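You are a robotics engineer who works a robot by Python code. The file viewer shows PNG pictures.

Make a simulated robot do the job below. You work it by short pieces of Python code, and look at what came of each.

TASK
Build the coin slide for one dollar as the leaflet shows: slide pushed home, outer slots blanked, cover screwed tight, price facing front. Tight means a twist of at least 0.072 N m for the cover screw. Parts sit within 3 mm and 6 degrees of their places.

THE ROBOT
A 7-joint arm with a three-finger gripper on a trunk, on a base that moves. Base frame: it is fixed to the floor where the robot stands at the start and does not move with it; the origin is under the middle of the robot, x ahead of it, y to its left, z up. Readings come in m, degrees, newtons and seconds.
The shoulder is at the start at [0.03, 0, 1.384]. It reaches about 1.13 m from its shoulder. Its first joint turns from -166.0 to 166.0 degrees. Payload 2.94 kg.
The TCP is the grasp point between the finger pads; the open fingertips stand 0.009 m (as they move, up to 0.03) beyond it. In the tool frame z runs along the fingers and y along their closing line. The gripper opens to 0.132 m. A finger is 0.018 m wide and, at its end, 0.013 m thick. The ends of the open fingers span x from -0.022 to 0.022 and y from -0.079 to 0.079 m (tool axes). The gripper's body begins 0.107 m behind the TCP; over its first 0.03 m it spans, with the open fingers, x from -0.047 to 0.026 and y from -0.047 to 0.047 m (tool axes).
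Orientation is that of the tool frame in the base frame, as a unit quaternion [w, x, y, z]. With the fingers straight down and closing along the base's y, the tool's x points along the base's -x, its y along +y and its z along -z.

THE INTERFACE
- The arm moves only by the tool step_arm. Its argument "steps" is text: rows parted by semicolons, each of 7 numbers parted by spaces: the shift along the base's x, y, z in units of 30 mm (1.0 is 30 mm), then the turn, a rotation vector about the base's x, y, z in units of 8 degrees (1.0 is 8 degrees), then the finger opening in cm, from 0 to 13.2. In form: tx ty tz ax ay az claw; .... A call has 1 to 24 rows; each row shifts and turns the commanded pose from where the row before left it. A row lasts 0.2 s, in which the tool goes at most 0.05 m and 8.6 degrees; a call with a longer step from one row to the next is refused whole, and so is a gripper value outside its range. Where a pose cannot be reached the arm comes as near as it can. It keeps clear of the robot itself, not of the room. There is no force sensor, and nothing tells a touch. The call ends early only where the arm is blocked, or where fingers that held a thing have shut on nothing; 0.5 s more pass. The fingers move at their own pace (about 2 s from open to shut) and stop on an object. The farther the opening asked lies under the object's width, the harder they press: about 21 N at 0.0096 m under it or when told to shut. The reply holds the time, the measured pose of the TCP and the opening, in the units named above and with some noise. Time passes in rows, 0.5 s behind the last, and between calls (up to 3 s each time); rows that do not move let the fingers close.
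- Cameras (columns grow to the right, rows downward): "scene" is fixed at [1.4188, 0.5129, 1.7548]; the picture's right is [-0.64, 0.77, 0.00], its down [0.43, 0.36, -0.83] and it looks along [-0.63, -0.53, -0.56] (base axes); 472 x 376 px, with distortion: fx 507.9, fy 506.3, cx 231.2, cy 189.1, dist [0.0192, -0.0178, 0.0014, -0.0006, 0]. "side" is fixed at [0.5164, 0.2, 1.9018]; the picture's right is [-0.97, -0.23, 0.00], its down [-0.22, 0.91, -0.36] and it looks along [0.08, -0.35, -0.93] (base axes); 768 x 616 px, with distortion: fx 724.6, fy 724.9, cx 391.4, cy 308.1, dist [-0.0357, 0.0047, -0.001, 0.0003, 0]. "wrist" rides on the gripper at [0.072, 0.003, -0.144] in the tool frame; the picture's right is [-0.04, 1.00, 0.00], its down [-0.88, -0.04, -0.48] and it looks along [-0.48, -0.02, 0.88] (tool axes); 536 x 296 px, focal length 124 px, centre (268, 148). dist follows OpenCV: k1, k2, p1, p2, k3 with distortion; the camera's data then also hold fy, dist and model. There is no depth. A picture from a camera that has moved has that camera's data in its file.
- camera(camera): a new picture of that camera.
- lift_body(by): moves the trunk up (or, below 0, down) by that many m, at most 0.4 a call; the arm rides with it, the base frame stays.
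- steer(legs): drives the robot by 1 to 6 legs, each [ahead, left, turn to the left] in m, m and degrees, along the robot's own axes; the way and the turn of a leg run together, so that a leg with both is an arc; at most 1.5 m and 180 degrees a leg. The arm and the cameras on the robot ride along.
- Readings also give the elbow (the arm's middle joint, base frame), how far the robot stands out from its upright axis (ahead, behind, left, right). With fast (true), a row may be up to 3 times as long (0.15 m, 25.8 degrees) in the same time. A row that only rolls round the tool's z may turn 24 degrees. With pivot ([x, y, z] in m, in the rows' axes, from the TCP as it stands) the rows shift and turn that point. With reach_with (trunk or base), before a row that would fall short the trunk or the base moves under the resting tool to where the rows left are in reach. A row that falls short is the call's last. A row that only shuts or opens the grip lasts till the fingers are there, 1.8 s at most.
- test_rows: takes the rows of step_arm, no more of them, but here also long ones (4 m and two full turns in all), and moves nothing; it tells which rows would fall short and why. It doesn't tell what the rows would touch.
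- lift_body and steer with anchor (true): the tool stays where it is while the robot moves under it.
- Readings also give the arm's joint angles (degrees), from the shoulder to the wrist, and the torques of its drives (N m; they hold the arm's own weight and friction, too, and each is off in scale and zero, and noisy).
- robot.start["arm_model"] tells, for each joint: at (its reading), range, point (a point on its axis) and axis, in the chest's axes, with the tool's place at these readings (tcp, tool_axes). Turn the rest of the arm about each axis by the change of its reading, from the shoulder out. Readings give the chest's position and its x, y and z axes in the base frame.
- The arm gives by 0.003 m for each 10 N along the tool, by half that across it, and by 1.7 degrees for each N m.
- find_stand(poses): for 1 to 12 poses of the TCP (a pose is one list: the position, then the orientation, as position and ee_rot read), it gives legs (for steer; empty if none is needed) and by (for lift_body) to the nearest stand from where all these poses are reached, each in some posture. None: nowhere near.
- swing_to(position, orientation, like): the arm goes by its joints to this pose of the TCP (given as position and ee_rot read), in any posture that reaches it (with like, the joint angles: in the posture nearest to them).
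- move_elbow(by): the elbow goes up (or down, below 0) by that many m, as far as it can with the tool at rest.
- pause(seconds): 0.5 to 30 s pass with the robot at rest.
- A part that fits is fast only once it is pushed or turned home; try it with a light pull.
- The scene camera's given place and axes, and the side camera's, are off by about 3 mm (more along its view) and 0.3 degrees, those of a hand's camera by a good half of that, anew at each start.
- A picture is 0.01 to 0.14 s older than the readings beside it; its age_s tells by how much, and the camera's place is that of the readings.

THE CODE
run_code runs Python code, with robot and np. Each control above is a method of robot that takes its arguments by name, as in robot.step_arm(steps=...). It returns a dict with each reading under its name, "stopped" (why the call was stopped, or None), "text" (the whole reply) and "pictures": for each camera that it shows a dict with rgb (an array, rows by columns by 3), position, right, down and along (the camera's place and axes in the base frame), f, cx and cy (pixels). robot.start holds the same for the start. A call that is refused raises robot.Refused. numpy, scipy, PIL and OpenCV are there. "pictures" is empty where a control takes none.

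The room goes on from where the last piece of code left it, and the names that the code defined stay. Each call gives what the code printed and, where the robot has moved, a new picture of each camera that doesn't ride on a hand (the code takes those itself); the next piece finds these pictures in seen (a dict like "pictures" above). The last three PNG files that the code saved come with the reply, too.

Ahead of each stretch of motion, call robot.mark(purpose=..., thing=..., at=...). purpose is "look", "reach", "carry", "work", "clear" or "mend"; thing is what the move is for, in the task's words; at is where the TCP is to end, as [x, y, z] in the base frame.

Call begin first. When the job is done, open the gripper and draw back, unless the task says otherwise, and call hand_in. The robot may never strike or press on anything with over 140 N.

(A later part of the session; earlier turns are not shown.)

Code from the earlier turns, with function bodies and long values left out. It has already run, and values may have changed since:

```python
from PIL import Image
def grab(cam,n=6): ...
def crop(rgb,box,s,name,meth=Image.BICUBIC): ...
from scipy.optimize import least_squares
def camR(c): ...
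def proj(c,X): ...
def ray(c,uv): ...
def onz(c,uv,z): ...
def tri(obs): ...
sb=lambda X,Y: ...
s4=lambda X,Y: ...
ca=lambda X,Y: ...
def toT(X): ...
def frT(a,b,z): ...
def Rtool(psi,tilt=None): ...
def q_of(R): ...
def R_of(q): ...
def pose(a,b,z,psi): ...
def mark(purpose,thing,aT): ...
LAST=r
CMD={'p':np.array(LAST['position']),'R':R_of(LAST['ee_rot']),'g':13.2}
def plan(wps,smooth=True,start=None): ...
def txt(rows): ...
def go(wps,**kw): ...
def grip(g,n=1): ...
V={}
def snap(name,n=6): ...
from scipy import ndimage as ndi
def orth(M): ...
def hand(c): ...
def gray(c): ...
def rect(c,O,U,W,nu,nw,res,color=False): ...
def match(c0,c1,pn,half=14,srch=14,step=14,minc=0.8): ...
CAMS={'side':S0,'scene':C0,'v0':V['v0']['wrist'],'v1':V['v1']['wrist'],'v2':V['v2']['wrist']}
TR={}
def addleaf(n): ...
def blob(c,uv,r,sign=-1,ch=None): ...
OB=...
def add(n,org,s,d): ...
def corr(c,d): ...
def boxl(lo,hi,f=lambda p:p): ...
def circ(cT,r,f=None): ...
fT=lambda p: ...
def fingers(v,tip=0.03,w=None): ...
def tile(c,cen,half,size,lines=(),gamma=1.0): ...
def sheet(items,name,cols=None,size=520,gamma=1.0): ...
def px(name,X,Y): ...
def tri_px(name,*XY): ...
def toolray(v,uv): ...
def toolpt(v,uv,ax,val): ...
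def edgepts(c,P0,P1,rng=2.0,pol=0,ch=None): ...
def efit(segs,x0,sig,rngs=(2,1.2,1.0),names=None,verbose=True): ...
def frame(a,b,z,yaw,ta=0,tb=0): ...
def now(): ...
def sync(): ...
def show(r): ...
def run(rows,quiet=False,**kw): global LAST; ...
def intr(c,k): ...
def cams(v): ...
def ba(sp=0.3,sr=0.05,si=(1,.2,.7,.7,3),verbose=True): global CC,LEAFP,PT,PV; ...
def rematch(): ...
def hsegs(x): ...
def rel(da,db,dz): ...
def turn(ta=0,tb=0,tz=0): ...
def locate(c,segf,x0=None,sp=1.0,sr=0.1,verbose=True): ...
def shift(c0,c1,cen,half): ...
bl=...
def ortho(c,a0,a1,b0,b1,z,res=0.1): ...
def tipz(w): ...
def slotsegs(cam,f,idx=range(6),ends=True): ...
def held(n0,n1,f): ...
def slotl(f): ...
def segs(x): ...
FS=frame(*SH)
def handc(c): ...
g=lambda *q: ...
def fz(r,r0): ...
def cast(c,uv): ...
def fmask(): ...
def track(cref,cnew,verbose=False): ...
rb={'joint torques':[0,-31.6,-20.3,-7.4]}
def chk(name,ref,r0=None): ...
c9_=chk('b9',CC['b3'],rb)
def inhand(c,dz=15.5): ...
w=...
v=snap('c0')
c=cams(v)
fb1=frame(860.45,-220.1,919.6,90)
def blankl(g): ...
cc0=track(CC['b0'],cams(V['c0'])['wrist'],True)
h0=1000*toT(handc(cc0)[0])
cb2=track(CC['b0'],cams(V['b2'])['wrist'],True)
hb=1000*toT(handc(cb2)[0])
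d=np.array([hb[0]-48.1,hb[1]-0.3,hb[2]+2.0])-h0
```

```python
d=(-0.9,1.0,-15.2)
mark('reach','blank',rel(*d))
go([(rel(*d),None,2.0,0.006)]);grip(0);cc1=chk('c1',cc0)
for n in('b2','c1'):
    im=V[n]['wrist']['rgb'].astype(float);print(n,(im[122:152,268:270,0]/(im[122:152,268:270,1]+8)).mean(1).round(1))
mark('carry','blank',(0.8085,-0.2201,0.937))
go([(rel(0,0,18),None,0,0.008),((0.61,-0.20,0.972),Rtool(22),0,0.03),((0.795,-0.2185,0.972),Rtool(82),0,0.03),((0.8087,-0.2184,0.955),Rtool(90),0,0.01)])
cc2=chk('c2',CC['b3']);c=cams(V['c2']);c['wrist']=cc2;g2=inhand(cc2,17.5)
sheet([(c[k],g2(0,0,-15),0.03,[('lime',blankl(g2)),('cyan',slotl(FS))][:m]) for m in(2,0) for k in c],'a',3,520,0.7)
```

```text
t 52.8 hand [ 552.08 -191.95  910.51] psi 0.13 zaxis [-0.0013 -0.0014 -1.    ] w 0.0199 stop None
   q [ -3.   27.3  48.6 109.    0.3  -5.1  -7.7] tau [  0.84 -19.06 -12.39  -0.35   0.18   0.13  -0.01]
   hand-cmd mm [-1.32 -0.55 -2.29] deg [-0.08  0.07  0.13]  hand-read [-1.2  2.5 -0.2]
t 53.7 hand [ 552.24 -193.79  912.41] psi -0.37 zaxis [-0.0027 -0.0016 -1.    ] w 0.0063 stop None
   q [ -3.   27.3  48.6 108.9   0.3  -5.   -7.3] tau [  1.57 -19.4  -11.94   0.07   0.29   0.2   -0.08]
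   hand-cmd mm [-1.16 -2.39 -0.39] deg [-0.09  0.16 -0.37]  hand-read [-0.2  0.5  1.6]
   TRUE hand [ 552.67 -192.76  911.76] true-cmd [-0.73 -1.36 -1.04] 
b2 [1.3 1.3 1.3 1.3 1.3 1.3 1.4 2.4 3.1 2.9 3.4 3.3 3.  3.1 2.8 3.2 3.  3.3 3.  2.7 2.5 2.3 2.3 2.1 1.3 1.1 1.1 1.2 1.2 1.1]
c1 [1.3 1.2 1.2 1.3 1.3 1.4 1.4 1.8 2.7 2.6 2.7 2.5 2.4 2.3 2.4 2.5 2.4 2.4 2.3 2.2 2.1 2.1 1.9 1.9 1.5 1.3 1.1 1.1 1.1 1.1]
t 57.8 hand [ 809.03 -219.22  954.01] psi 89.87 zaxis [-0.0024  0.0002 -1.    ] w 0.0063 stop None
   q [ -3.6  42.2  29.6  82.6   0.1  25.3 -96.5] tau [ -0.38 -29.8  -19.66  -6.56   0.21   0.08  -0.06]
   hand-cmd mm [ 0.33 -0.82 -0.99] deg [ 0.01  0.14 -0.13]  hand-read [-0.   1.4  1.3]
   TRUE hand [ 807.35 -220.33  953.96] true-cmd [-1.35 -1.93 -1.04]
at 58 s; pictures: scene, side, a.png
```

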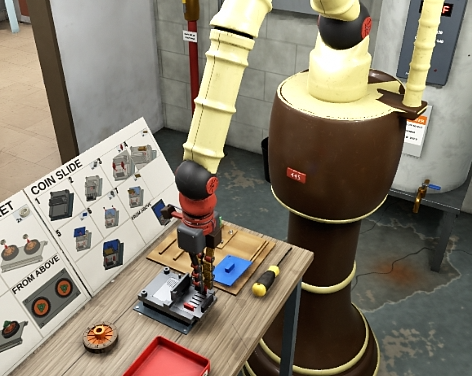

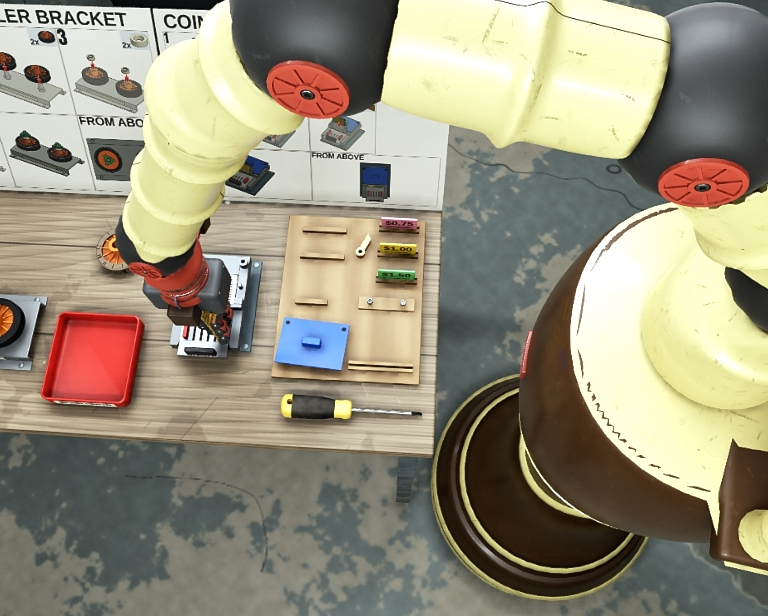

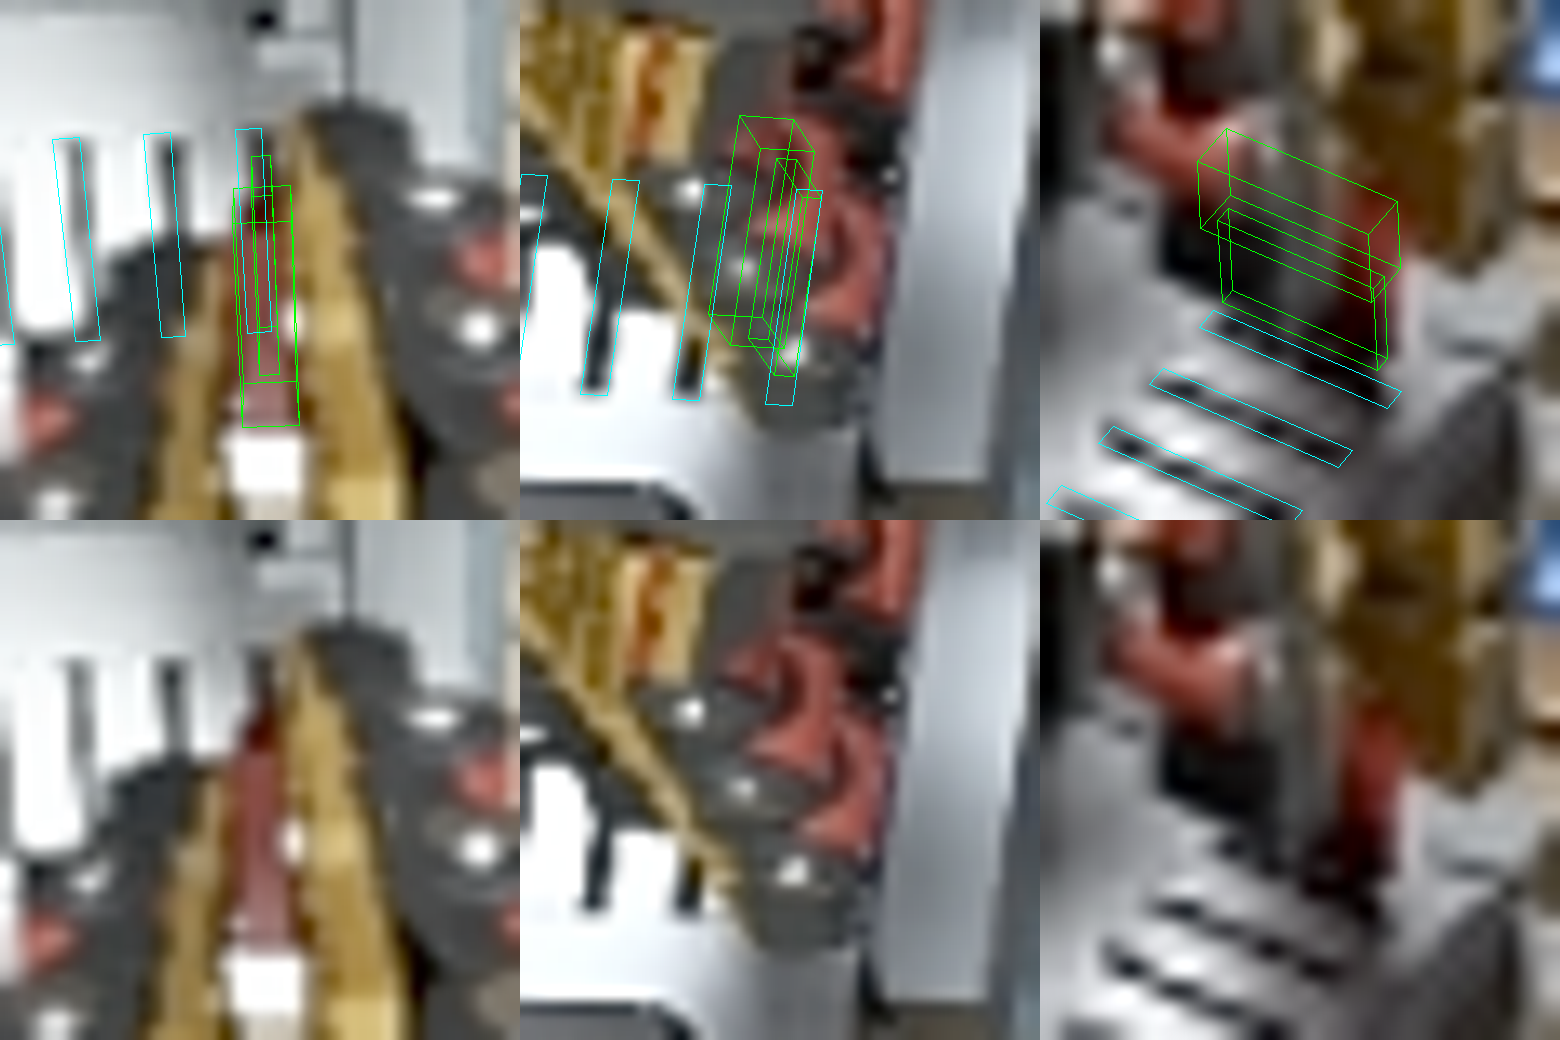

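```python
def loc(c,segl,blobs=(),sp=1.5,sr=0.07,verbose=False):
    """refine a wrist view on known edges and dark holes"""
    c=dict(c);c['_sp']=[ndi.spline_filter(c['rgb'][...,k].astype(float)) for k in range(3)];x=np.zeros(6)
    BL=[(X,blob(c,proj(c,X)[0],r*c['f']/((X-c['position'])@camR(c)[2]),sg)) for X,r,sg in blobs]
    for rg in ([0] if BL else [2.0])+[1.2,1,.8]:
        cc=corr(c,x);E=[edgepts(cc,s[0],s[1],rg,*s[2:]) if rg else np.zeros((0,2)) for s in segl]
        def res(x,parts=False):
            cc=corr(c,x);out=[]
            for s,e in zip(segl,E):
                u0,u1=proj(cc,[s[0],s[1]]);t=(u1-u0)/np.linalg.norm(u1-u0);out.append((e-u0)@np.array([t[1],-t[0]]))
            out+=[(proj(cc,X)[0]-u)*2 for X,u in BL]
            if parts: return out
            r=np.concatenate(out)/0.25
            return np.r_[np.sign(r)*np.sqrt(4*np.log1p(r*r/4)) if rg else r,x/([sp]*3+[sr]*3)]
        x=least_squares(res,x).x
    if verbose: print('  loc',x.round(2),[round(float(np.median(r)),2) if len(r) else None for r in res(x,True)])
    return corr(c,x)
BOSS=[(PT['bossL'],0.0045,-1),(PT['bossR'],0.0045,-1)]
def axispt(c,dz): p,R=handc(c);return (1000*toT(p+R@[0,0,dz/1000])).round(2)
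for n in('b3','b4','b6','b7','b8','b10'):
    cl=loc(cams(V[n])['wrist'],[s[1:] for s in slotsegs(None,FS,[4,5])],BOSS);print(n,axispt(cl,0),axispt(cl,39))
SL2=[s[1:] for s in slotsegs(None,FS,[2,3])]+[(FS(15.6+k,36,0),FS(15.6+k,46,0)) for k in(-1.5,1.5)]
cc2=loc(cams(V['c2'])['wrist'],SL2,BOSS,verbose=True);print(axispt(cc2,0),axispt(cc2,41))
for n in('b3','c2'):
    im=V[n]['wrist']['rgb'].astype(float);print(n,im[126:150,268:270,1].mean(1).round(0));print('  x',(im[133:137,263:275,0]-im[133:137,263:275,1]).mean(0).round(0),im[141:145,264:276,2].mean(0).round(0))
g2=inhand(cc2,17.5)
sheet([(cc2,g2(0,0,-15),0.025,[('lime',blankl(g2)),('cyan',slotl(FS))][:m]) for m in(2,0)],'a',2,700,0.7)
```

```text
b3 [ 860.81 -222.22  952.56] [ 860.73 -222.28  913.56]
b4 [ 859.92 -220.66  947.99] [ 859.89 -220.74  908.99]
b6 [ 860.19 -220.6   948.13] [ 859.97 -220.67  909.13]
b7 [ 860.69 -220.74  947.34] [ 860.64 -220.79  908.34]
b8 [ 860.33 -220.37  939.67] [ 860.24 -220.45  900.67]
b10 [ 860.78 -220.38  936.28] [ 860.63 -220.45  897.28]
  loc [ 0.54 -1.08 -0.51 -0.02  0.02 -0.02] [-0.02, 0.17, 0.2, -0.08, -0.03, 0.14, -0.4, 0.13, -0.18, -0.24, -0.16, 0.14]
[ 808.49 -220.44  953.91] [ 808.4  -220.45  912.91]
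b3 [ 64.  50.  44.  12.   4.  32.  41.  34.  33.  36.  40.  41.  44.  50.  58.  67.  74.  82.  88.  88. 128. 252. 255. 255.]
  x [ 4. 13. 25. 36. 48. 55. 53. 43. 33. 28. 30. 29.] [49. 32.  8. 27. 73. 74. 67. 16. 35. 48. 49. 50.]
c2 [ 44.  44.  47.  26.   6.  13.  46.  48.  46.  45.  45.  44.  44.  50.  57.  65.  72.  80.  90.  81. 134. 250. 254. 254.]
  x [ 2. 11. 22. 36. 50. 57. 55. 44. 33. 29. 31. 30.] [46. 24. 18. 58. 75. 72. 65. 18. 31. 46. 43. 43.]
at 58 s; pictures: a.png
```

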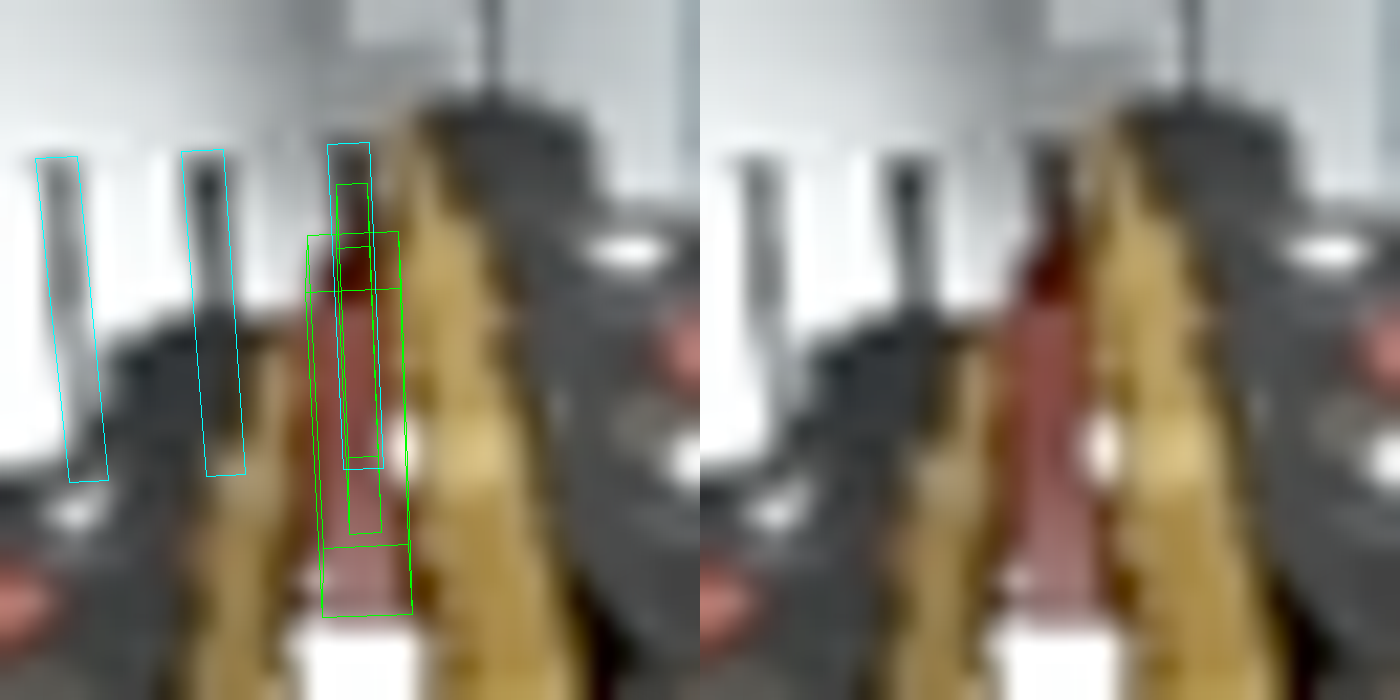

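```python
rb2=dict(LAST)
def chk2(name,segl,blobs,dz,r0=None):
    v=snap(name,4);c=loc(cams(v)['wrist'],segl,blobs);v['cw']=c;F=fz(LAST,r0) if r0 else 0
    print('   TRUE hand',axispt(c,0),'tip',axispt(c,dz),'true-cmd',(axispt(c,0)-1000*toT(CMD['p'])).round(2),'F %.1f'%F);return c,F
go([(rel(0.2,-0.9,-2),None,0,0.002),(rel(0.2,-0.9,-7),None,0,0.002)])
cc3,F=chk2('c3',SL2,BOSS,41,rb2)
if F<2.2 and axispt(cc3,0)[2]<947.7:
    mark('work','blank',rel(0,0,-12))
    go([(rel(0,0,-12),None,0,0.002)])
    cc4,F=chk2('c4',SL2,BOSS,41,rb2)
```

```text
t 59.4 hand [ 808.69 -220.82  945.69] psi 89.69 zaxis [-0.0037 -0.     -1.    ] w 0.0063 stop None
   q [ -3.5  43.   29.7  82.1   0.1  25.  -96.6] tau [ -0.07 -29.67 -19.13  -5.85   0.05   0.08   0.  ]
   hand-cmd mm [-0.21 -1.52 -2.31] deg [-0.    0.21 -0.31]  hand-read [0.5 0.2 0.3]
   TRUE hand [ 808.19 -221.45  947.32] tip [ 808.05 -221.45  906.32] true-cmd [-0.71 -2.15 -0.68] F 0.8
t 61.0 hand [ 808.4  -220.13  936.39] psi 89.68 zaxis [-0.0034 -0.0013 -1.    ] w 0.0063 stop None
   q [ -3.5  44.1  29.9  81.3   0.   24.5 -96.5] tau [  0.42 -27.68 -18.19  -6.71   0.27  -0.27  -0.04]
   hand-cmd mm [-0.5  -0.83  0.39] deg [-0.08  0.19 -0.32]  hand-read [ 0.3  0.2 -0.6]
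   TRUE hand [ 808.14 -221.12  937.47] tip [ 808.02 -221.18  896.47] true-cmd [-0.76 -1.82  1.47] F 3.2
at 61 s; pictures: scene, side
```

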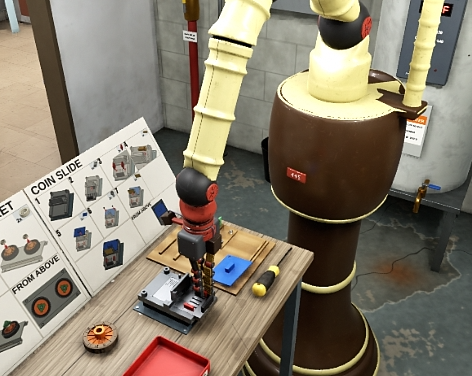

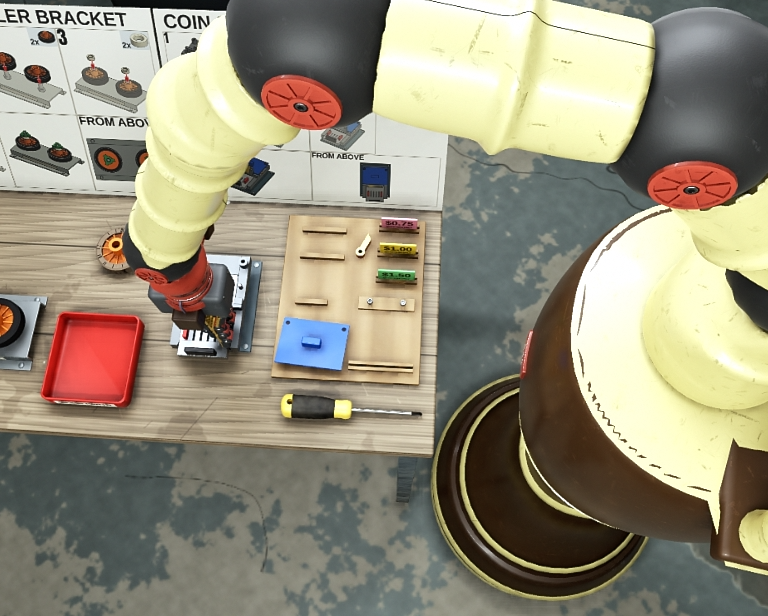

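```python
go([(rel(0,0,-3.5),None,0,0.002)]);cc5,F=chk2('c5',SL2,BOSS,41,rb2)
go([(rel(0,0,7.5),None,0,0.0025)]);cc6,F=chk2('c6',SL2,BOSS,41,rb2)
ims=[ortho(c,590,640,-415,-360,881.9,0.1) for c in(CC['side'],CC['v1'],CC['v2'],cams(V['v5'])['side'],CC['b0'],cams(V['c0'])['scene'])]
Image.fromarray(np.vstack([np.hstack(ims[:3]),np.hstack(ims[3:])])).save('a.png')
```

```text
t 61.8 hand [ 808.71 -220.31  936.38] psi 89.71 zaxis [-0.0026 -0.0002 -1.    ] w 0.0063 stop None
   q [ -3.5  44.4  29.8  81.    0.2  24.7 -96.7] tau [  0.96 -23.1  -15.35  -5.37  -0.14  -0.9   -0.01]
   hand-cmd mm [-0.19 -1.01  3.88] deg [-0.01  0.15 -0.29]  hand-read [ 0.3  0.2 -0.5]
   TRUE hand [ 808.53 -221.37  937.49] tip [ 808.43 -221.38  896.49] true-cmd [-0.37 -2.07  4.99] F 10.3
t 63.1 hand [ 809.89 -220.74  939.07] psi 89.67 zaxis [-0.0028 -0.0003 -1.    ] w 0.0063 stop None
   q [ -3.5  43.9  29.9  81.4   0.   24.7 -96.5] tau [ -0.42 -30.73 -20.49  -7.04   0.14  -0.23   0.05]
   hand-cmd mm [ 0.99 -1.44 -0.93] deg [-0.02  0.16 -0.33]  hand-read [0.8 0.9 0.9]
   TRUE hand [ 808.46 -221.38  938.75] tip [ 808.35 -221.4   897.75] true-cmd [-0.44 -2.08 -1.25] F -1.7
at 63 s; pictures: scene, side, a.png
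```

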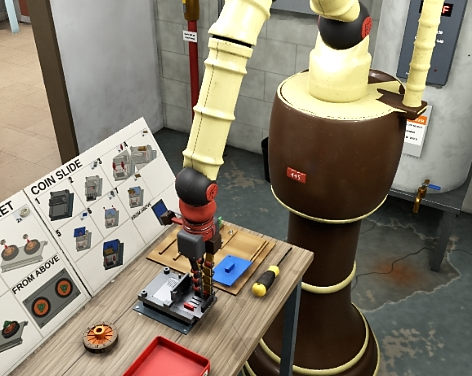

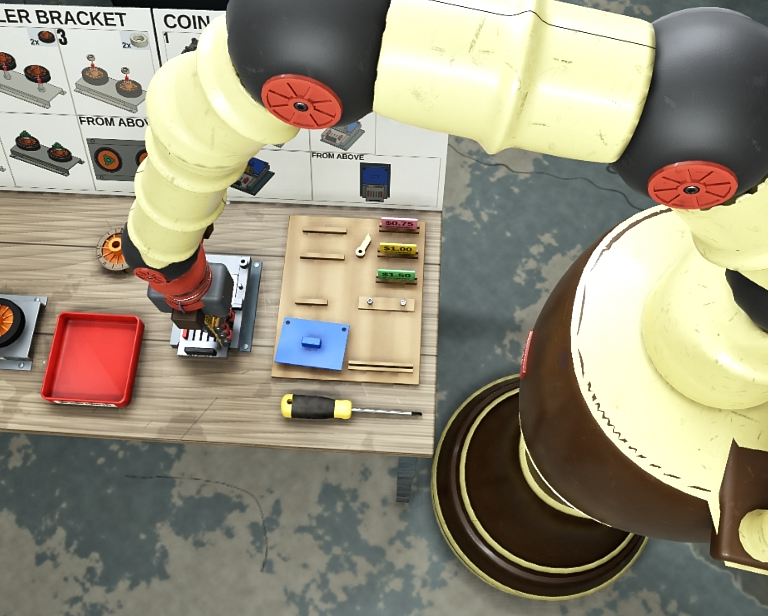

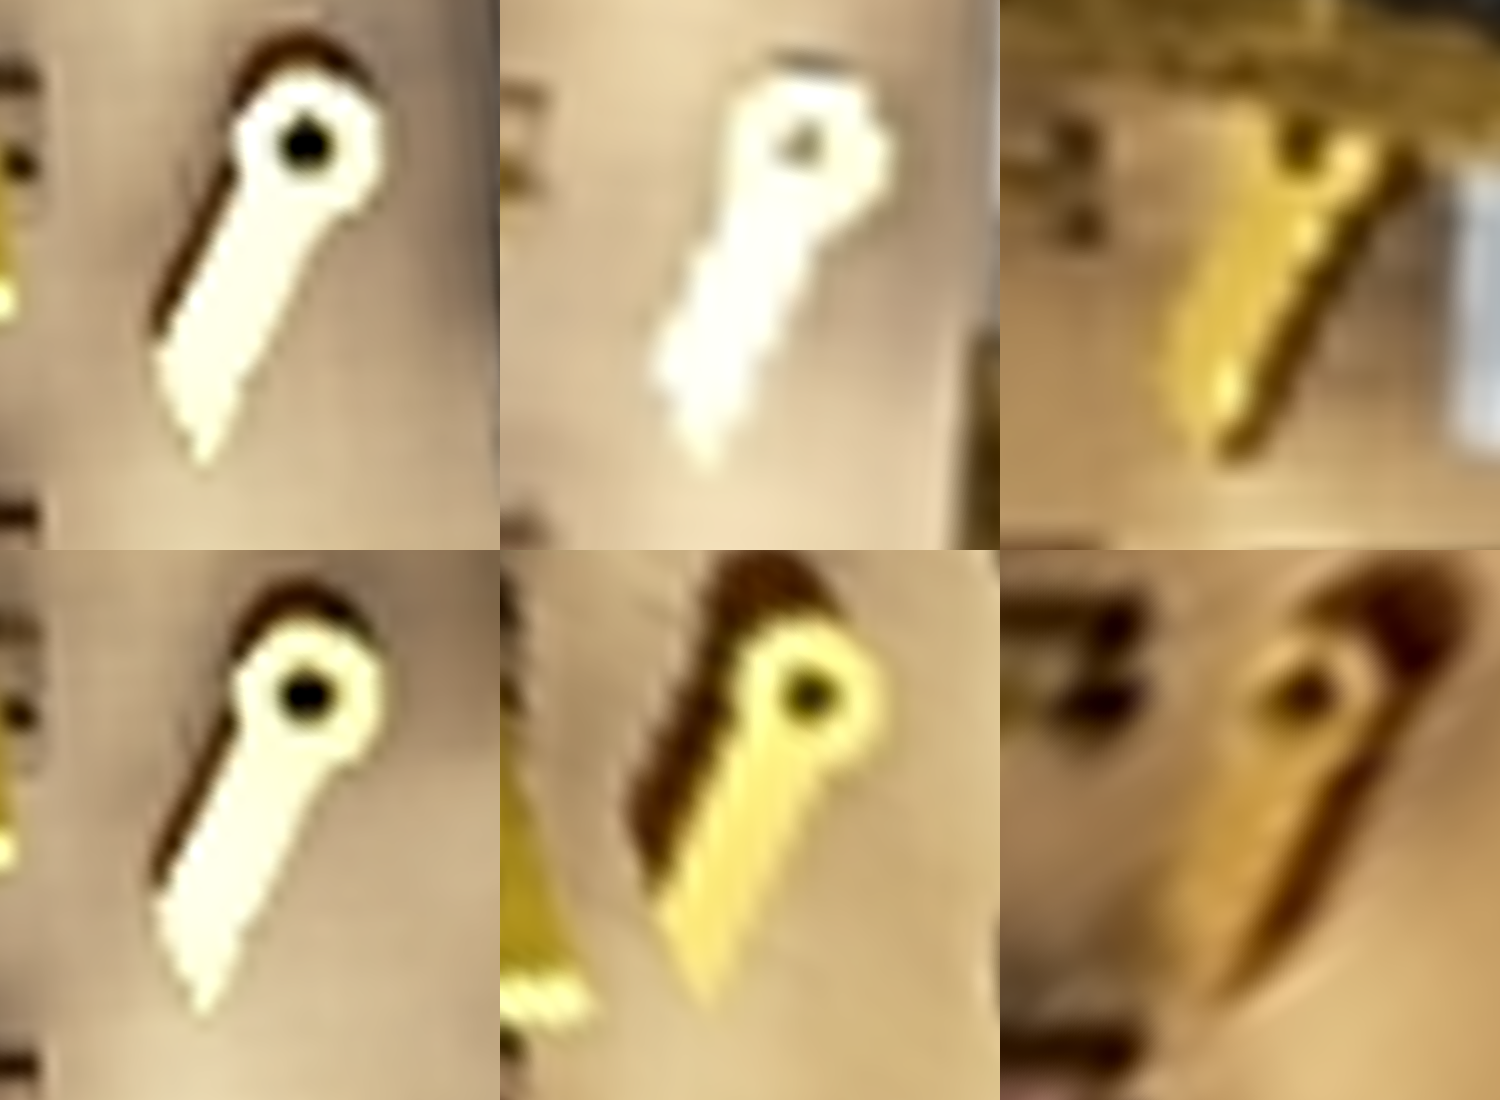

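```python
mark('work','blank',rel(0,0,-12))
go([(rel(-0.8,0,-12),None,0,0.003)]);cc7,F=chk2('c7',SL2,BOSS,41,rb2)
for n in('c4','c5','c6','c7'):
    im=V[n]['wrist']['rgb'].astype(float);print(n,im[126:150,268:270,1].mean(1).round(0))
```

```text
t 64.3 hand [ 809.05 -221.21  937.23] psi 89.68 zaxis [ 0.0008  0.0004 -1.    ] w 0.0063 stop None
   q [ -3.5  44.4  29.9  81.    0.   24.5 -96.5] tau [  0.31 -18.83 -12.33  -4.03   0.07  -0.67   0.05]
   hand-cmd mm [ 0.95 -1.91  9.23] deg [ 0.03 -0.04 -0.32]  hand-read [-0.9  0.6  0.4]
   TRUE hand [ 808.35 -221.35  937.72] tip [ 808.39 -221.34  896.72] true-cmd [ 0.25 -2.05  9.72] F 17.2
c4 [ 78.  84.  76.  31.   3.  13.  46.  46.  44.  44.  46.  46.  48.  54.  60.  67.  75.  83.  86.  85. 126. 238. 252. 252.]
c5 [ 75.  80.  70.  30.   3.  14.  48.  48.  46.  46.  47.  48.  52.  55.  62.  69.  78.  85.  91.  94. 130. 245. 255. 255.]
c6 [ 45.  49.  35.  15.   4.  14.  45.  45.  43.  43.  46.  46.  48.  52.  58.  66.  72.  80.  86.  84. 126. 234. 255. 255.]
c7 [ 73.  78.  66.  29.   4.  12.  42.  43.  41.  40.  42.  42.  45.  49.  56.  64.  72.  80.  84.  84. 126. 238. 255. 255.]
at 64 s; pictures: scene, side
```

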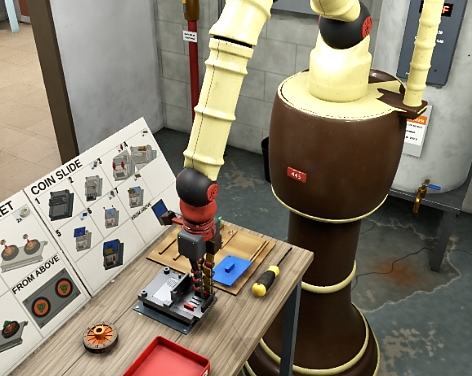

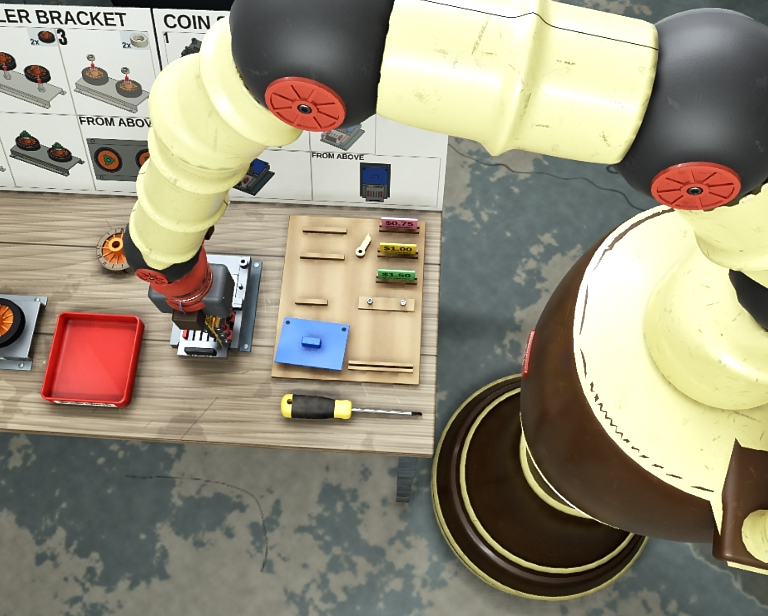

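```python
# knuckles of the thumb (wrist picture v1 and start)
for nm,uv in dict(k3=(604,663),k3out=(577,668),k2=(578,722),k2out=(541,728),k1=(538,800),k1out=(490,810),tipout=(628,622),tipin=(678,618)).items():
    print(nm,(1000*toolpt(V['v1'],np.array((130,20))+np.array(uv)/5.5,0,0.0095)).round(1))
print('ledge',[(1000*toT(onz(CC['b3'],(120+x/5,y/5),0.921))).round(1) for x,y in[(985,485),(1028,483),(1025,521),(654,498),(695,497),(657,537)]])
print('wall',[(1000*toT(onz(CC['b3'],(120+x/5,y/5),0.951))).round(1) for x,y in[(712,560),(1003,549),(1000,572),(714,583)]])
sheet([(c,frT(0.575,-0.39,0.89),0.06,[]) for c in(CC['side'],CC['scene'],CC['v1'],CC['b0'])],'a',2,780,0.9)
```

```text
k3 [  9.5 -36.2  -4.7]
k3out [  9.5 -41.8  -6.8]
k2 [  9.5 -35.9 -31.1]
k2out [  9.5 -42.4 -32.8]
k1 [  9.5 -36.4 -55.6]
k1out [  9.5 -43.3 -57.8]
tipout [  9.5 -35.   19.8]
tipin [  9.5 -22.4  21.1]
ledge [array([ 796.3, -272.7,  921. ]), array([ 785.2, -272.6,  921. ]), array([ 784.3, -263.1,  921. ]), array([ 883.3, -273.6,  921. ]), array([ 872.5, -273.3,  921. ]), array([ 883.6, -263.7,  921. ])]
wall [array([ 867.5, -263.2,  951. ]), array([ 801.2, -262.5,  951. ]), array([ 801.1, -257.3,  951. ]), array([ 867.4, -258. ,  951. ])]
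at 64 s; pictures: a.png
```

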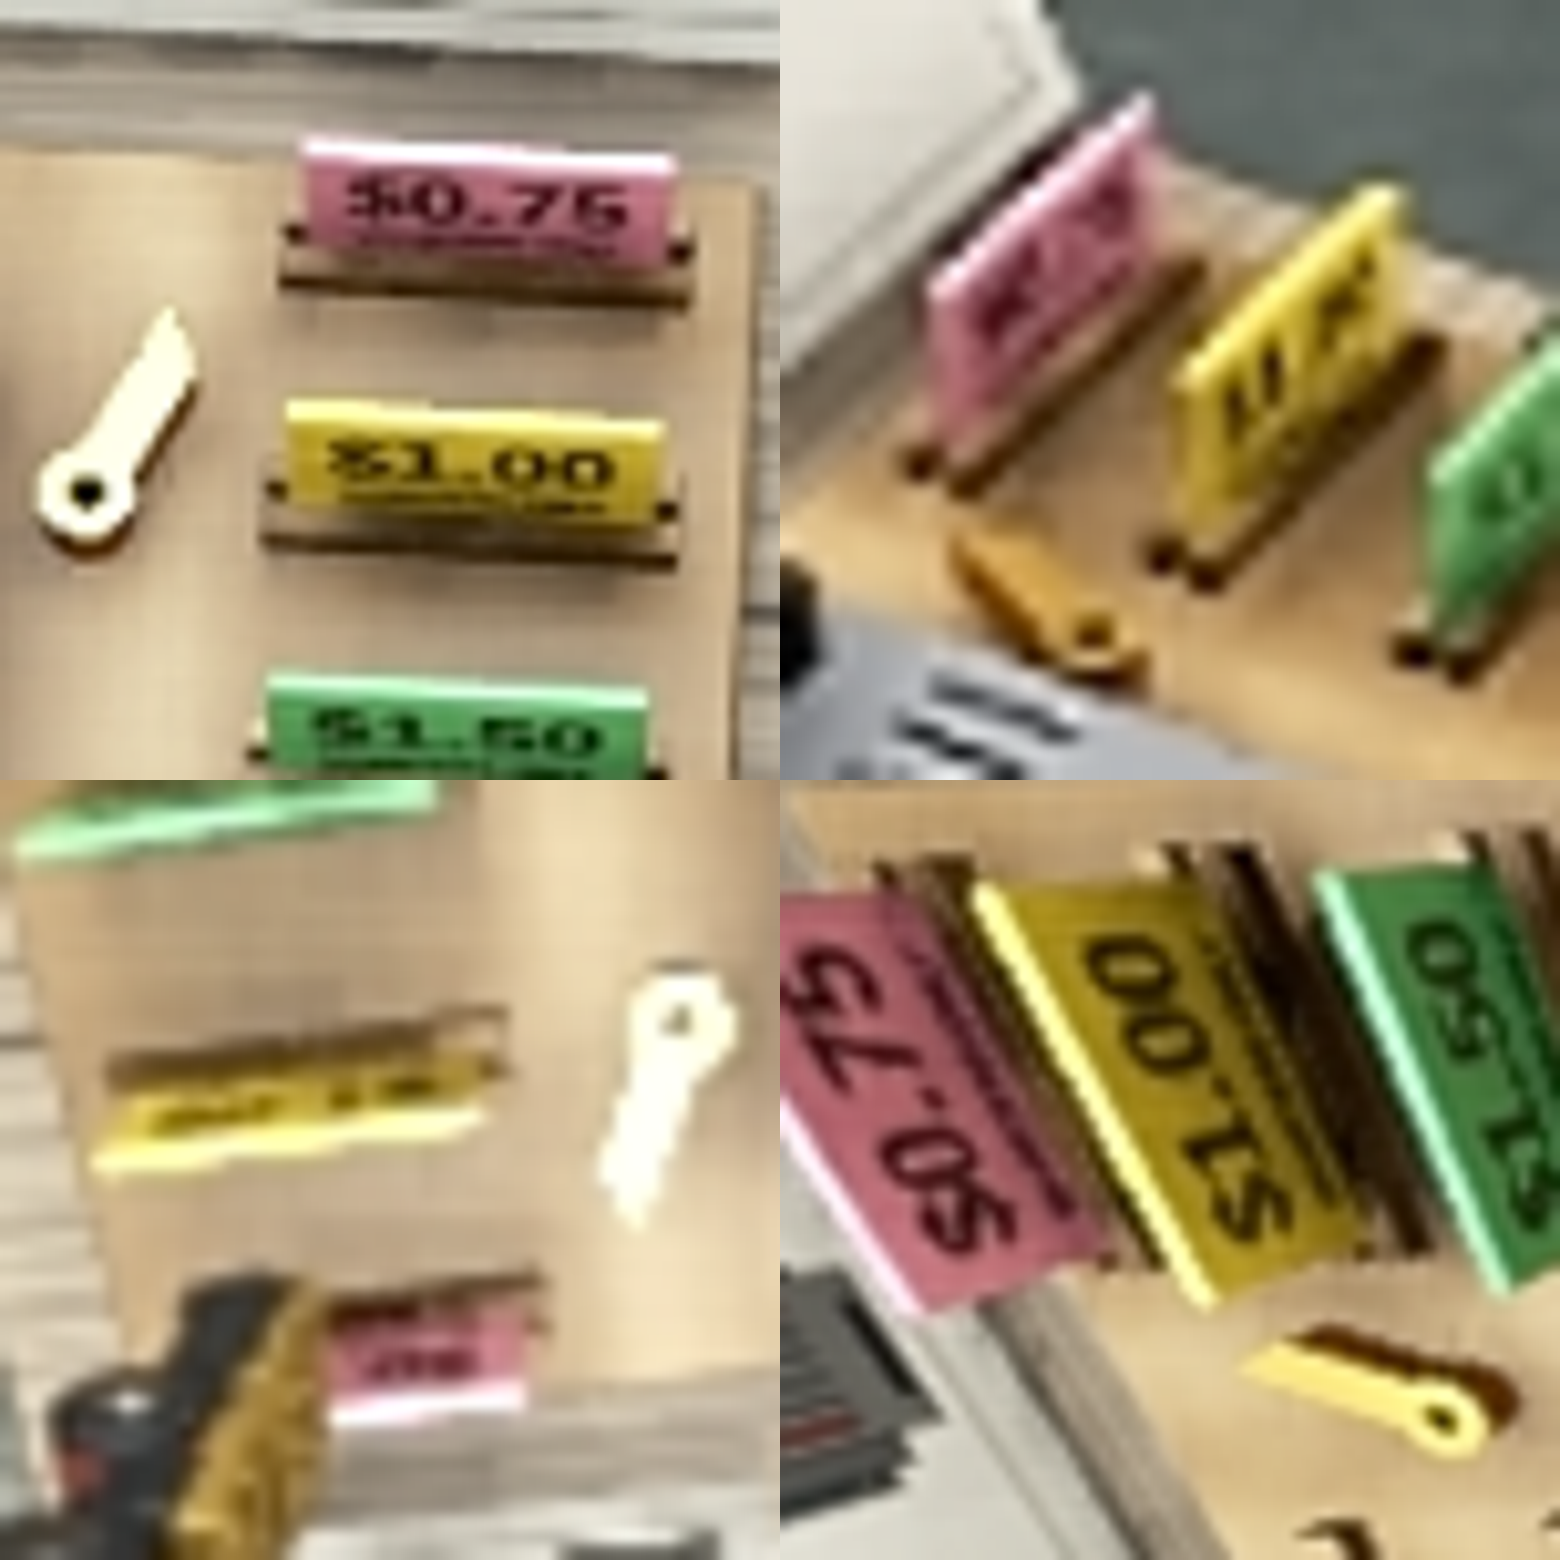

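```python
print('yel+',tri_px('a',(286,411),(1185,378),(485,1117),(1210,1302)))
print('yel-',tri_px('a',(666,430),(1385,188),(92,1160),(982,885)))
print('pink+',tri_px('a',(302,146),(935,290),(528,1395),(920,1310)))
print('rack corner',tri_px('a',(262,530),(1200,570),(505,1018)))
def segs(x):
    f=frame(*x[:4]);w=x[4]/2;S=[]
    for n in('side','v1','b0'):
        c=CC[n];S+=[(c,f(9,w,0),f(29,w,0)),(c,f(9,-w,0),f(23,-w,0))]
        for t in np.radians([70,110,145,180,215,250,290]):
            m=np.array([np.cos(t),np.sin(t),0])*x[5];d=np.array([-np.sin(t),np.cos(t),0])
            S.append((c,f(m-d),f(m+d)))
    S+=[(CC['b0'],f(10,-w,-x[6]),f(22,-w,-x[6])),(CC['v2'],f(10,w,-x[6]),f(28,w,-x[6])),(CC['v2'],f(10,w,0),f(28,w,0))]
    return S
PW=efit(segs,[620.5,-374.5,882,-116,9,7.5,9],[2]*7,rngs=(1,1,.8),names='a b z yaw w r t'.split())
def pawll(f): return [np.array([f(*q,z) for q in[(6,4.5),(33,4.5),(25,-4.5),(6,-4.5)]+[(7.5*np.cos(t),7.5*np.sin(t)) for t in np.radians(np.linspace(-37,-323,20))]]) for z in(0,)]+[np.array([f(2.5*np.cos(t),2.5*np.sin(t),0) for t in np.linspace(0,6.3,20)])]
fp=frame(*PW[:4])
for L in(29,):
  for w in(15,):
    print([ (1000*toT(fp(L+x,-w/2-y,0)))[:2].round(1) for x,y in[(-9,13),(9,13),(-10,20),(10,20)]])
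```

```text
yel+ (array([ 0.5901, -0.3778,  0.9069]), [array([ 0.1, -0.1]), array([-0.1,  0.2]), array([-0.3, -0.1]), array([-0.2,  0.4])])
yel- (array([ 0.5339, -0.3779,  0.9063]), [array([-0.1,  0.1]), array([ 0.2, -0.1]), array([0.2, 0.3]), array([ 0.2, -0.1])])
pink+ (array([ 0.5902, -0.4221,  0.9062]), [array([0.3, 0.1]), array([-0.1,  0.2]), array([-0.3,  0. ]), array([-0.2,  0.6])])
rack corner (array([ 0.5941, -0.3726,  0.8761]), [array([-0. , -0.1]), array([0.4, 0.1]), array([0.2, 0.3])])
a=620.76(0.12)  b=-375.05(0.19)  z=881.34(0.20)  yaw=-115.87(0.43)  w=9.49(0.20)  r=7.43(0.11)  t=8.73(0.44)
  res [(5, -0.01), (4, 0.06), (2, 0.01), (2, 0.15), (2, 0.01), (2, -0.02), (2, -0.15), (2, 0.12), (2, 0.17), (4, 0.26), (2, -0.02), (2, -0.29), (2, -0.29), (2, -0.02), (2, 0.05), (2, 0.07), (2, -0.22), (2, -0.21), (6, 0.01), (4, -0.1), (1, -0.04), (2, -0.01), (2, 0.29), (2, -0.02), (2, -0.08), (2, -0.03), (2, 0.17), (3, -0.07), (3, -0.17), (4, -0.0)]
[array([ 593.6, -384.1]), array([ 585.7, -400.3]), array([ 587.7, -380.1]), array([ 579. , -398.1])]
at 64 s; pictures: none, as the robot has not moved
```

```python
mark('clear','blank',rel(0,0,60))
go([(rel(0.4,0,9.5),None,0,0.005)],quiet=True)
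grip(1.6)
mark('reach','pawl',(0.6207,-0.3748,0.899))
w=[(rel(0,0,25),None,1.6,0.013),((0.775,-0.225,0.985),Rtool(66),2.1,0.02,8.5),((0.632,-0.368,0.955),Rtool(-100),2.1,0.03,8.5),((0.6215,-0.3735,0.938),Rtool(-115.9),2.1,0.015,8.5)]
rows=plan(w);print(len(rows))
# the long turn is split evenly over two calls by run()
run(rows)
v=snap('p0');c=cams(v)
sheet([(c[k],fp(5,0,5),0.05,[('lime',pawll(fp)),('cyan',fingers(v,tipz(0.021)))][:m]) for m in(2,0) for k in c],'a',3,520,0.8)
sheet([(c[k],FS(0,35,5),0.05,[]) for k in('side','scene')],'b',2,600,0.9)
```

```text
t 65.9 hand [ 807.92 -220.72  934.87] psi 89.74 zaxis [-0.0031 -0.0003 -1.    ] w 0.0161 stop None
   q [ -3.5  43.9  30.1  81.5   0.   24.3 -96.5] tau [  0.51 -29.65 -19.26  -6.31   0.31   0.18   0.  ]
   hand-cmd mm [-0.58 -1.42 -2.63] deg [-0.02  0.18 -0.26]  hand-read [ 1.1  0.8 -0.5]
28
t 73.7 hand [ 621.53 -373.34  937.5 ] psi -115.79 zaxis [ 0.0008  0.0012 -1.    ] w 0.0207 stop None
   q [18.7 31.6 40.  98.1  0.7 10.  86.1] tau [  0.7  -24.5  -15.72  -2.69   0.15  -0.06   0.01]
   hand-cmd mm [ 0.03  0.16 -0.5 ] deg [ 0.07 -0.05  0.11]  hand-read [1.  2.5 2. ]
at 74 s; pictures: scene, side, a.png, b.png
```

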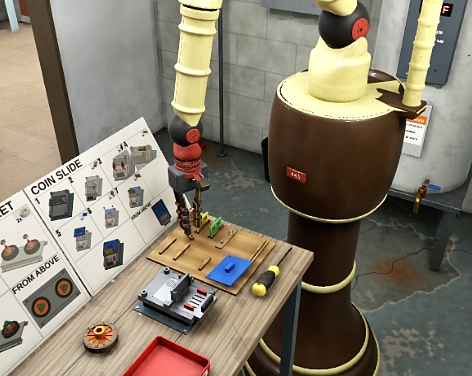

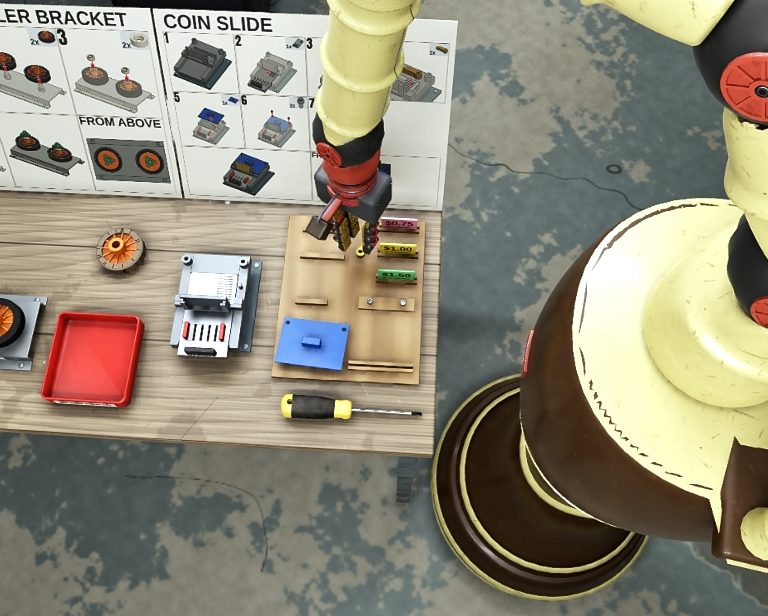

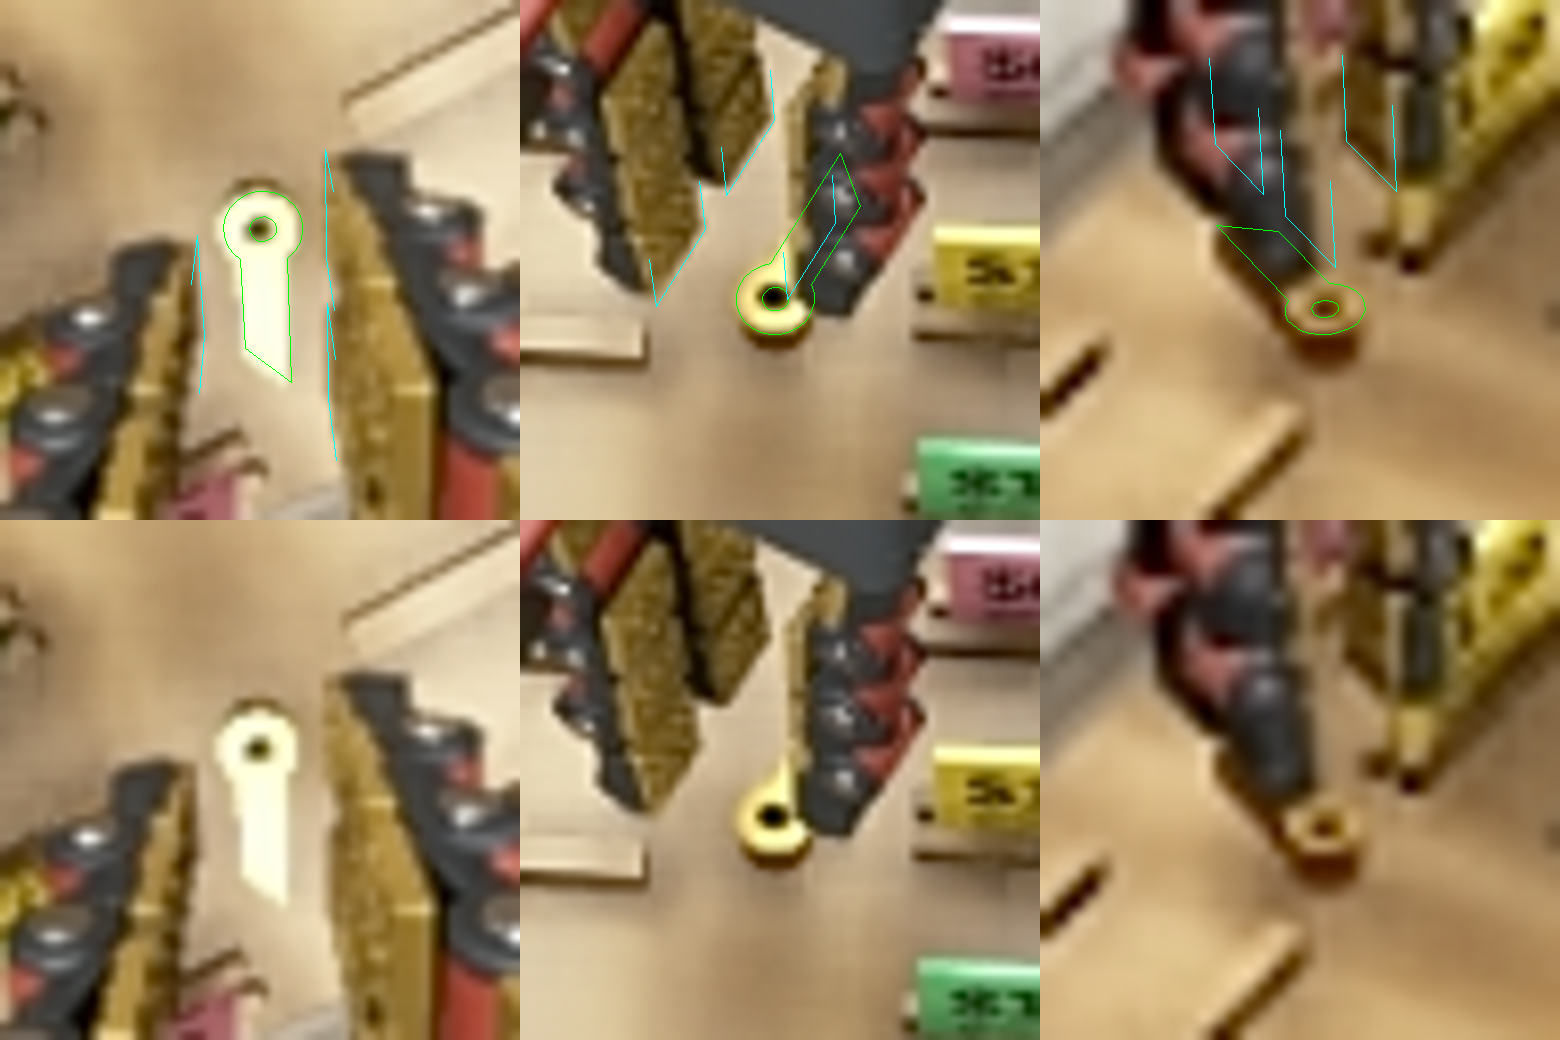

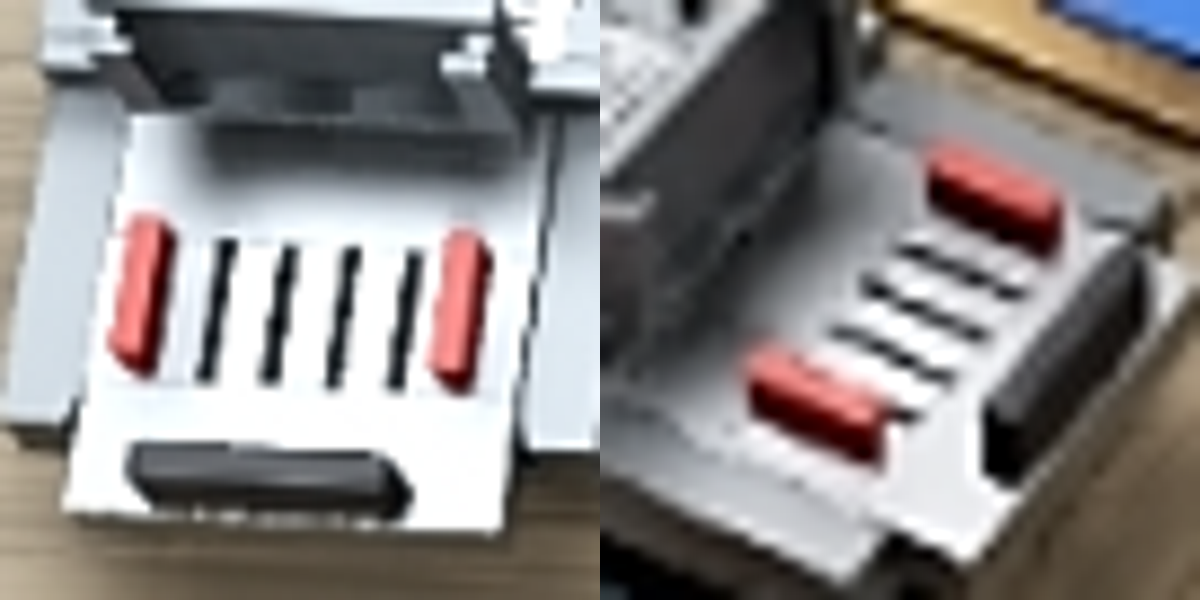

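```python
def addview(n,pts_=()):
    CAMS[n]=V[n]['wrist'];cw=cams(V[n])['wrist']
    m=match(CC['side'],cw,'leaf',srch=6,minc=0.94);print(n,len(m))
    for k,vv in m.items(): TR.setdefault(k,{'side':vv[0]})[n]=vv[1]
    for k,r,sg in pts_:
        OB[k][n]=blob(cw,proj(cw,PT[k])[0],r*cw['f']/((PT[k]-cw['position'])@camR(cw)[2]),sg)
addview('p0',[('pawlhole',0.004,-1)])
addview('c2',[('bossL',0.0045,-1),('bossR',0.0045,-1)])
s=ba(sp=0.9,sr=0.08,si=(.1,.02,.1,.1,.1))
for k in['bossL','bossR','pin','scr1','scr2','pawlhole','boardFL','boardBL']: print(k,(1000*toT(PT[k])).round(2))
BOSS=[(PT['bossL'],0.0045,-1),(PT['bossR'],0.0045,-1)]
c=cams(V['p0']);c['wrist']=CC['p0'];print('hand',axispt(CC['p0'],0))
sheet([(cc,frT(0.645,-0.368,0.878),0.025,[]) for cc in(c['wrist'],c['side'],c['scene'],CC['b3'],CC['c2'],CC['b0'])],'a',3,520,1.0)
def fingers2(cw,w,tip,hw=9,xc=13,y0=0,x0=0):
    p,R=handc(cw);f=lambda q:p+R@np.array(q)/1000;L=[]
    for xm,s in[(0,-1),(xc,1),(-xc,1)]:
        L.append(np.array([f(q) for q in[(x0+xm-hw,y0+s*w/2,tip-20),(x0+xm-hw,y0+s*w/2,tip),(x0+xm+hw,y0+s*w/2,tip),(x0+xm+hw,y0+s*w/2,tip-20)]]))
    return L
p,R=handc(CC['p0'])
sheet([(c[k],p+R@[0,0.002,0.018],0.032,[('cyan',fingers2(CC['p0'],20.7,25.5))][:m]) for m in(1,0) for k in c],'b',3,520,0.8)
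```

```text
p0 78
c2 0
side [-0.4  -1.57 -1.33  0.01  0.14  0.15]
scene [-0.69 -0.93 -1.55 -0.16  0.25  0.14]
wrist [-1.64 -0.91  0.73  0.05  0.07 -0.01]
intr [-0.06 -0.    0.04  0.02 -0.02]
cost 300.5 wrist sd [0.33 0.9  1.61 0.04 0.05 0.07] [0.08 0.02 0.07 0.08 0.09] mount shift tool [ 0.52 -1.62  1.08]
v0 T [-0.5   0.01  0.11] [-0.04 -0.02  0.03]  hand-read [1.7 2.3 2. ]
v1 T [ 0.11 -0.19 -1.43] [-0.05 -0.02  0.01]  hand-read [1.5 1.8 1.7]
v2 T [ 0.5   0.23 -0.2 ] [-0.05  0.02  0.09]  hand-read [0.2 1.3 2. ]
v4 T [-1.03  0.19  0.68] [ 0.02 -0.02  0.02]  hand-read [2.4 0.6 0.7]
v5 T [0.43 0.43 0.2 ] [ 0.05 -0.08 -0.02]  hand-read [ 0.8 -0.1  2.4]
v6 T [-0.64  0.32  0.56] [-0.01  0.06 -0.06]  hand-read [-0.3  0.6  0.8]
b3 T [0.23 0.49 0.03] [ 0.01  0.02 -0.02]  hand-read [-0.   0.7  1.6]
v12 T [ 0.56 -0.61 -0.43] [ 0.02  0.   -0.  ]  hand-read [-1.7  0.   1.3]
b0 T [0.41 0.23 0.69] [ 0.05  0.02 -0.01]  hand-read [ 1.7 -0.2  1.1]
p0 T [ 0.25 -0.15 -0.51] [ 0.03  0.03 -0.  ]  hand-read [1.4 2.3 2. ]
c2 T [-0.38 -0.78  0.13] [-0.02  0.   -0.02]  hand-read [0.2 1.3 1.3]
{'pside': 0.17, 'pscene': 0.12, 'lscene': 0.06, 'pv0': 0.21, 'pv1': 0.18, 'lv1': 0.13, 'pv2': 0.22, 'lv2': 0.19, 'pv4': 0.15, 'lv4': 0.26, 'lv5': 0.21, 'pv6': 0.14, 'lv6': 0.1, 'pb3': 0.2, 'lv12': 0.11, 'lb0': 0.16, 'pp0': 0.07, 'lp0': 0.17, 'pc2': 0.04}
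bossL [ 877.28 -330.95  920.59]
bossR [ 791.34 -330.79  921.19]
pin [ 791.64 -292.68  919.82]
scr1 [ 600.56 -292.27  882.59]
scr2 [ 550.5 -292.3  881.8]
pawlhole [ 620.52 -374.37  882.  ]
boardFL [ 738.72 -170.1   870.35]
boardBL [ 738.97 -437.27  871.07]
hand [ 621.66 -373.52  937.02]
at 74 s; pictures: a.png, b.png
```

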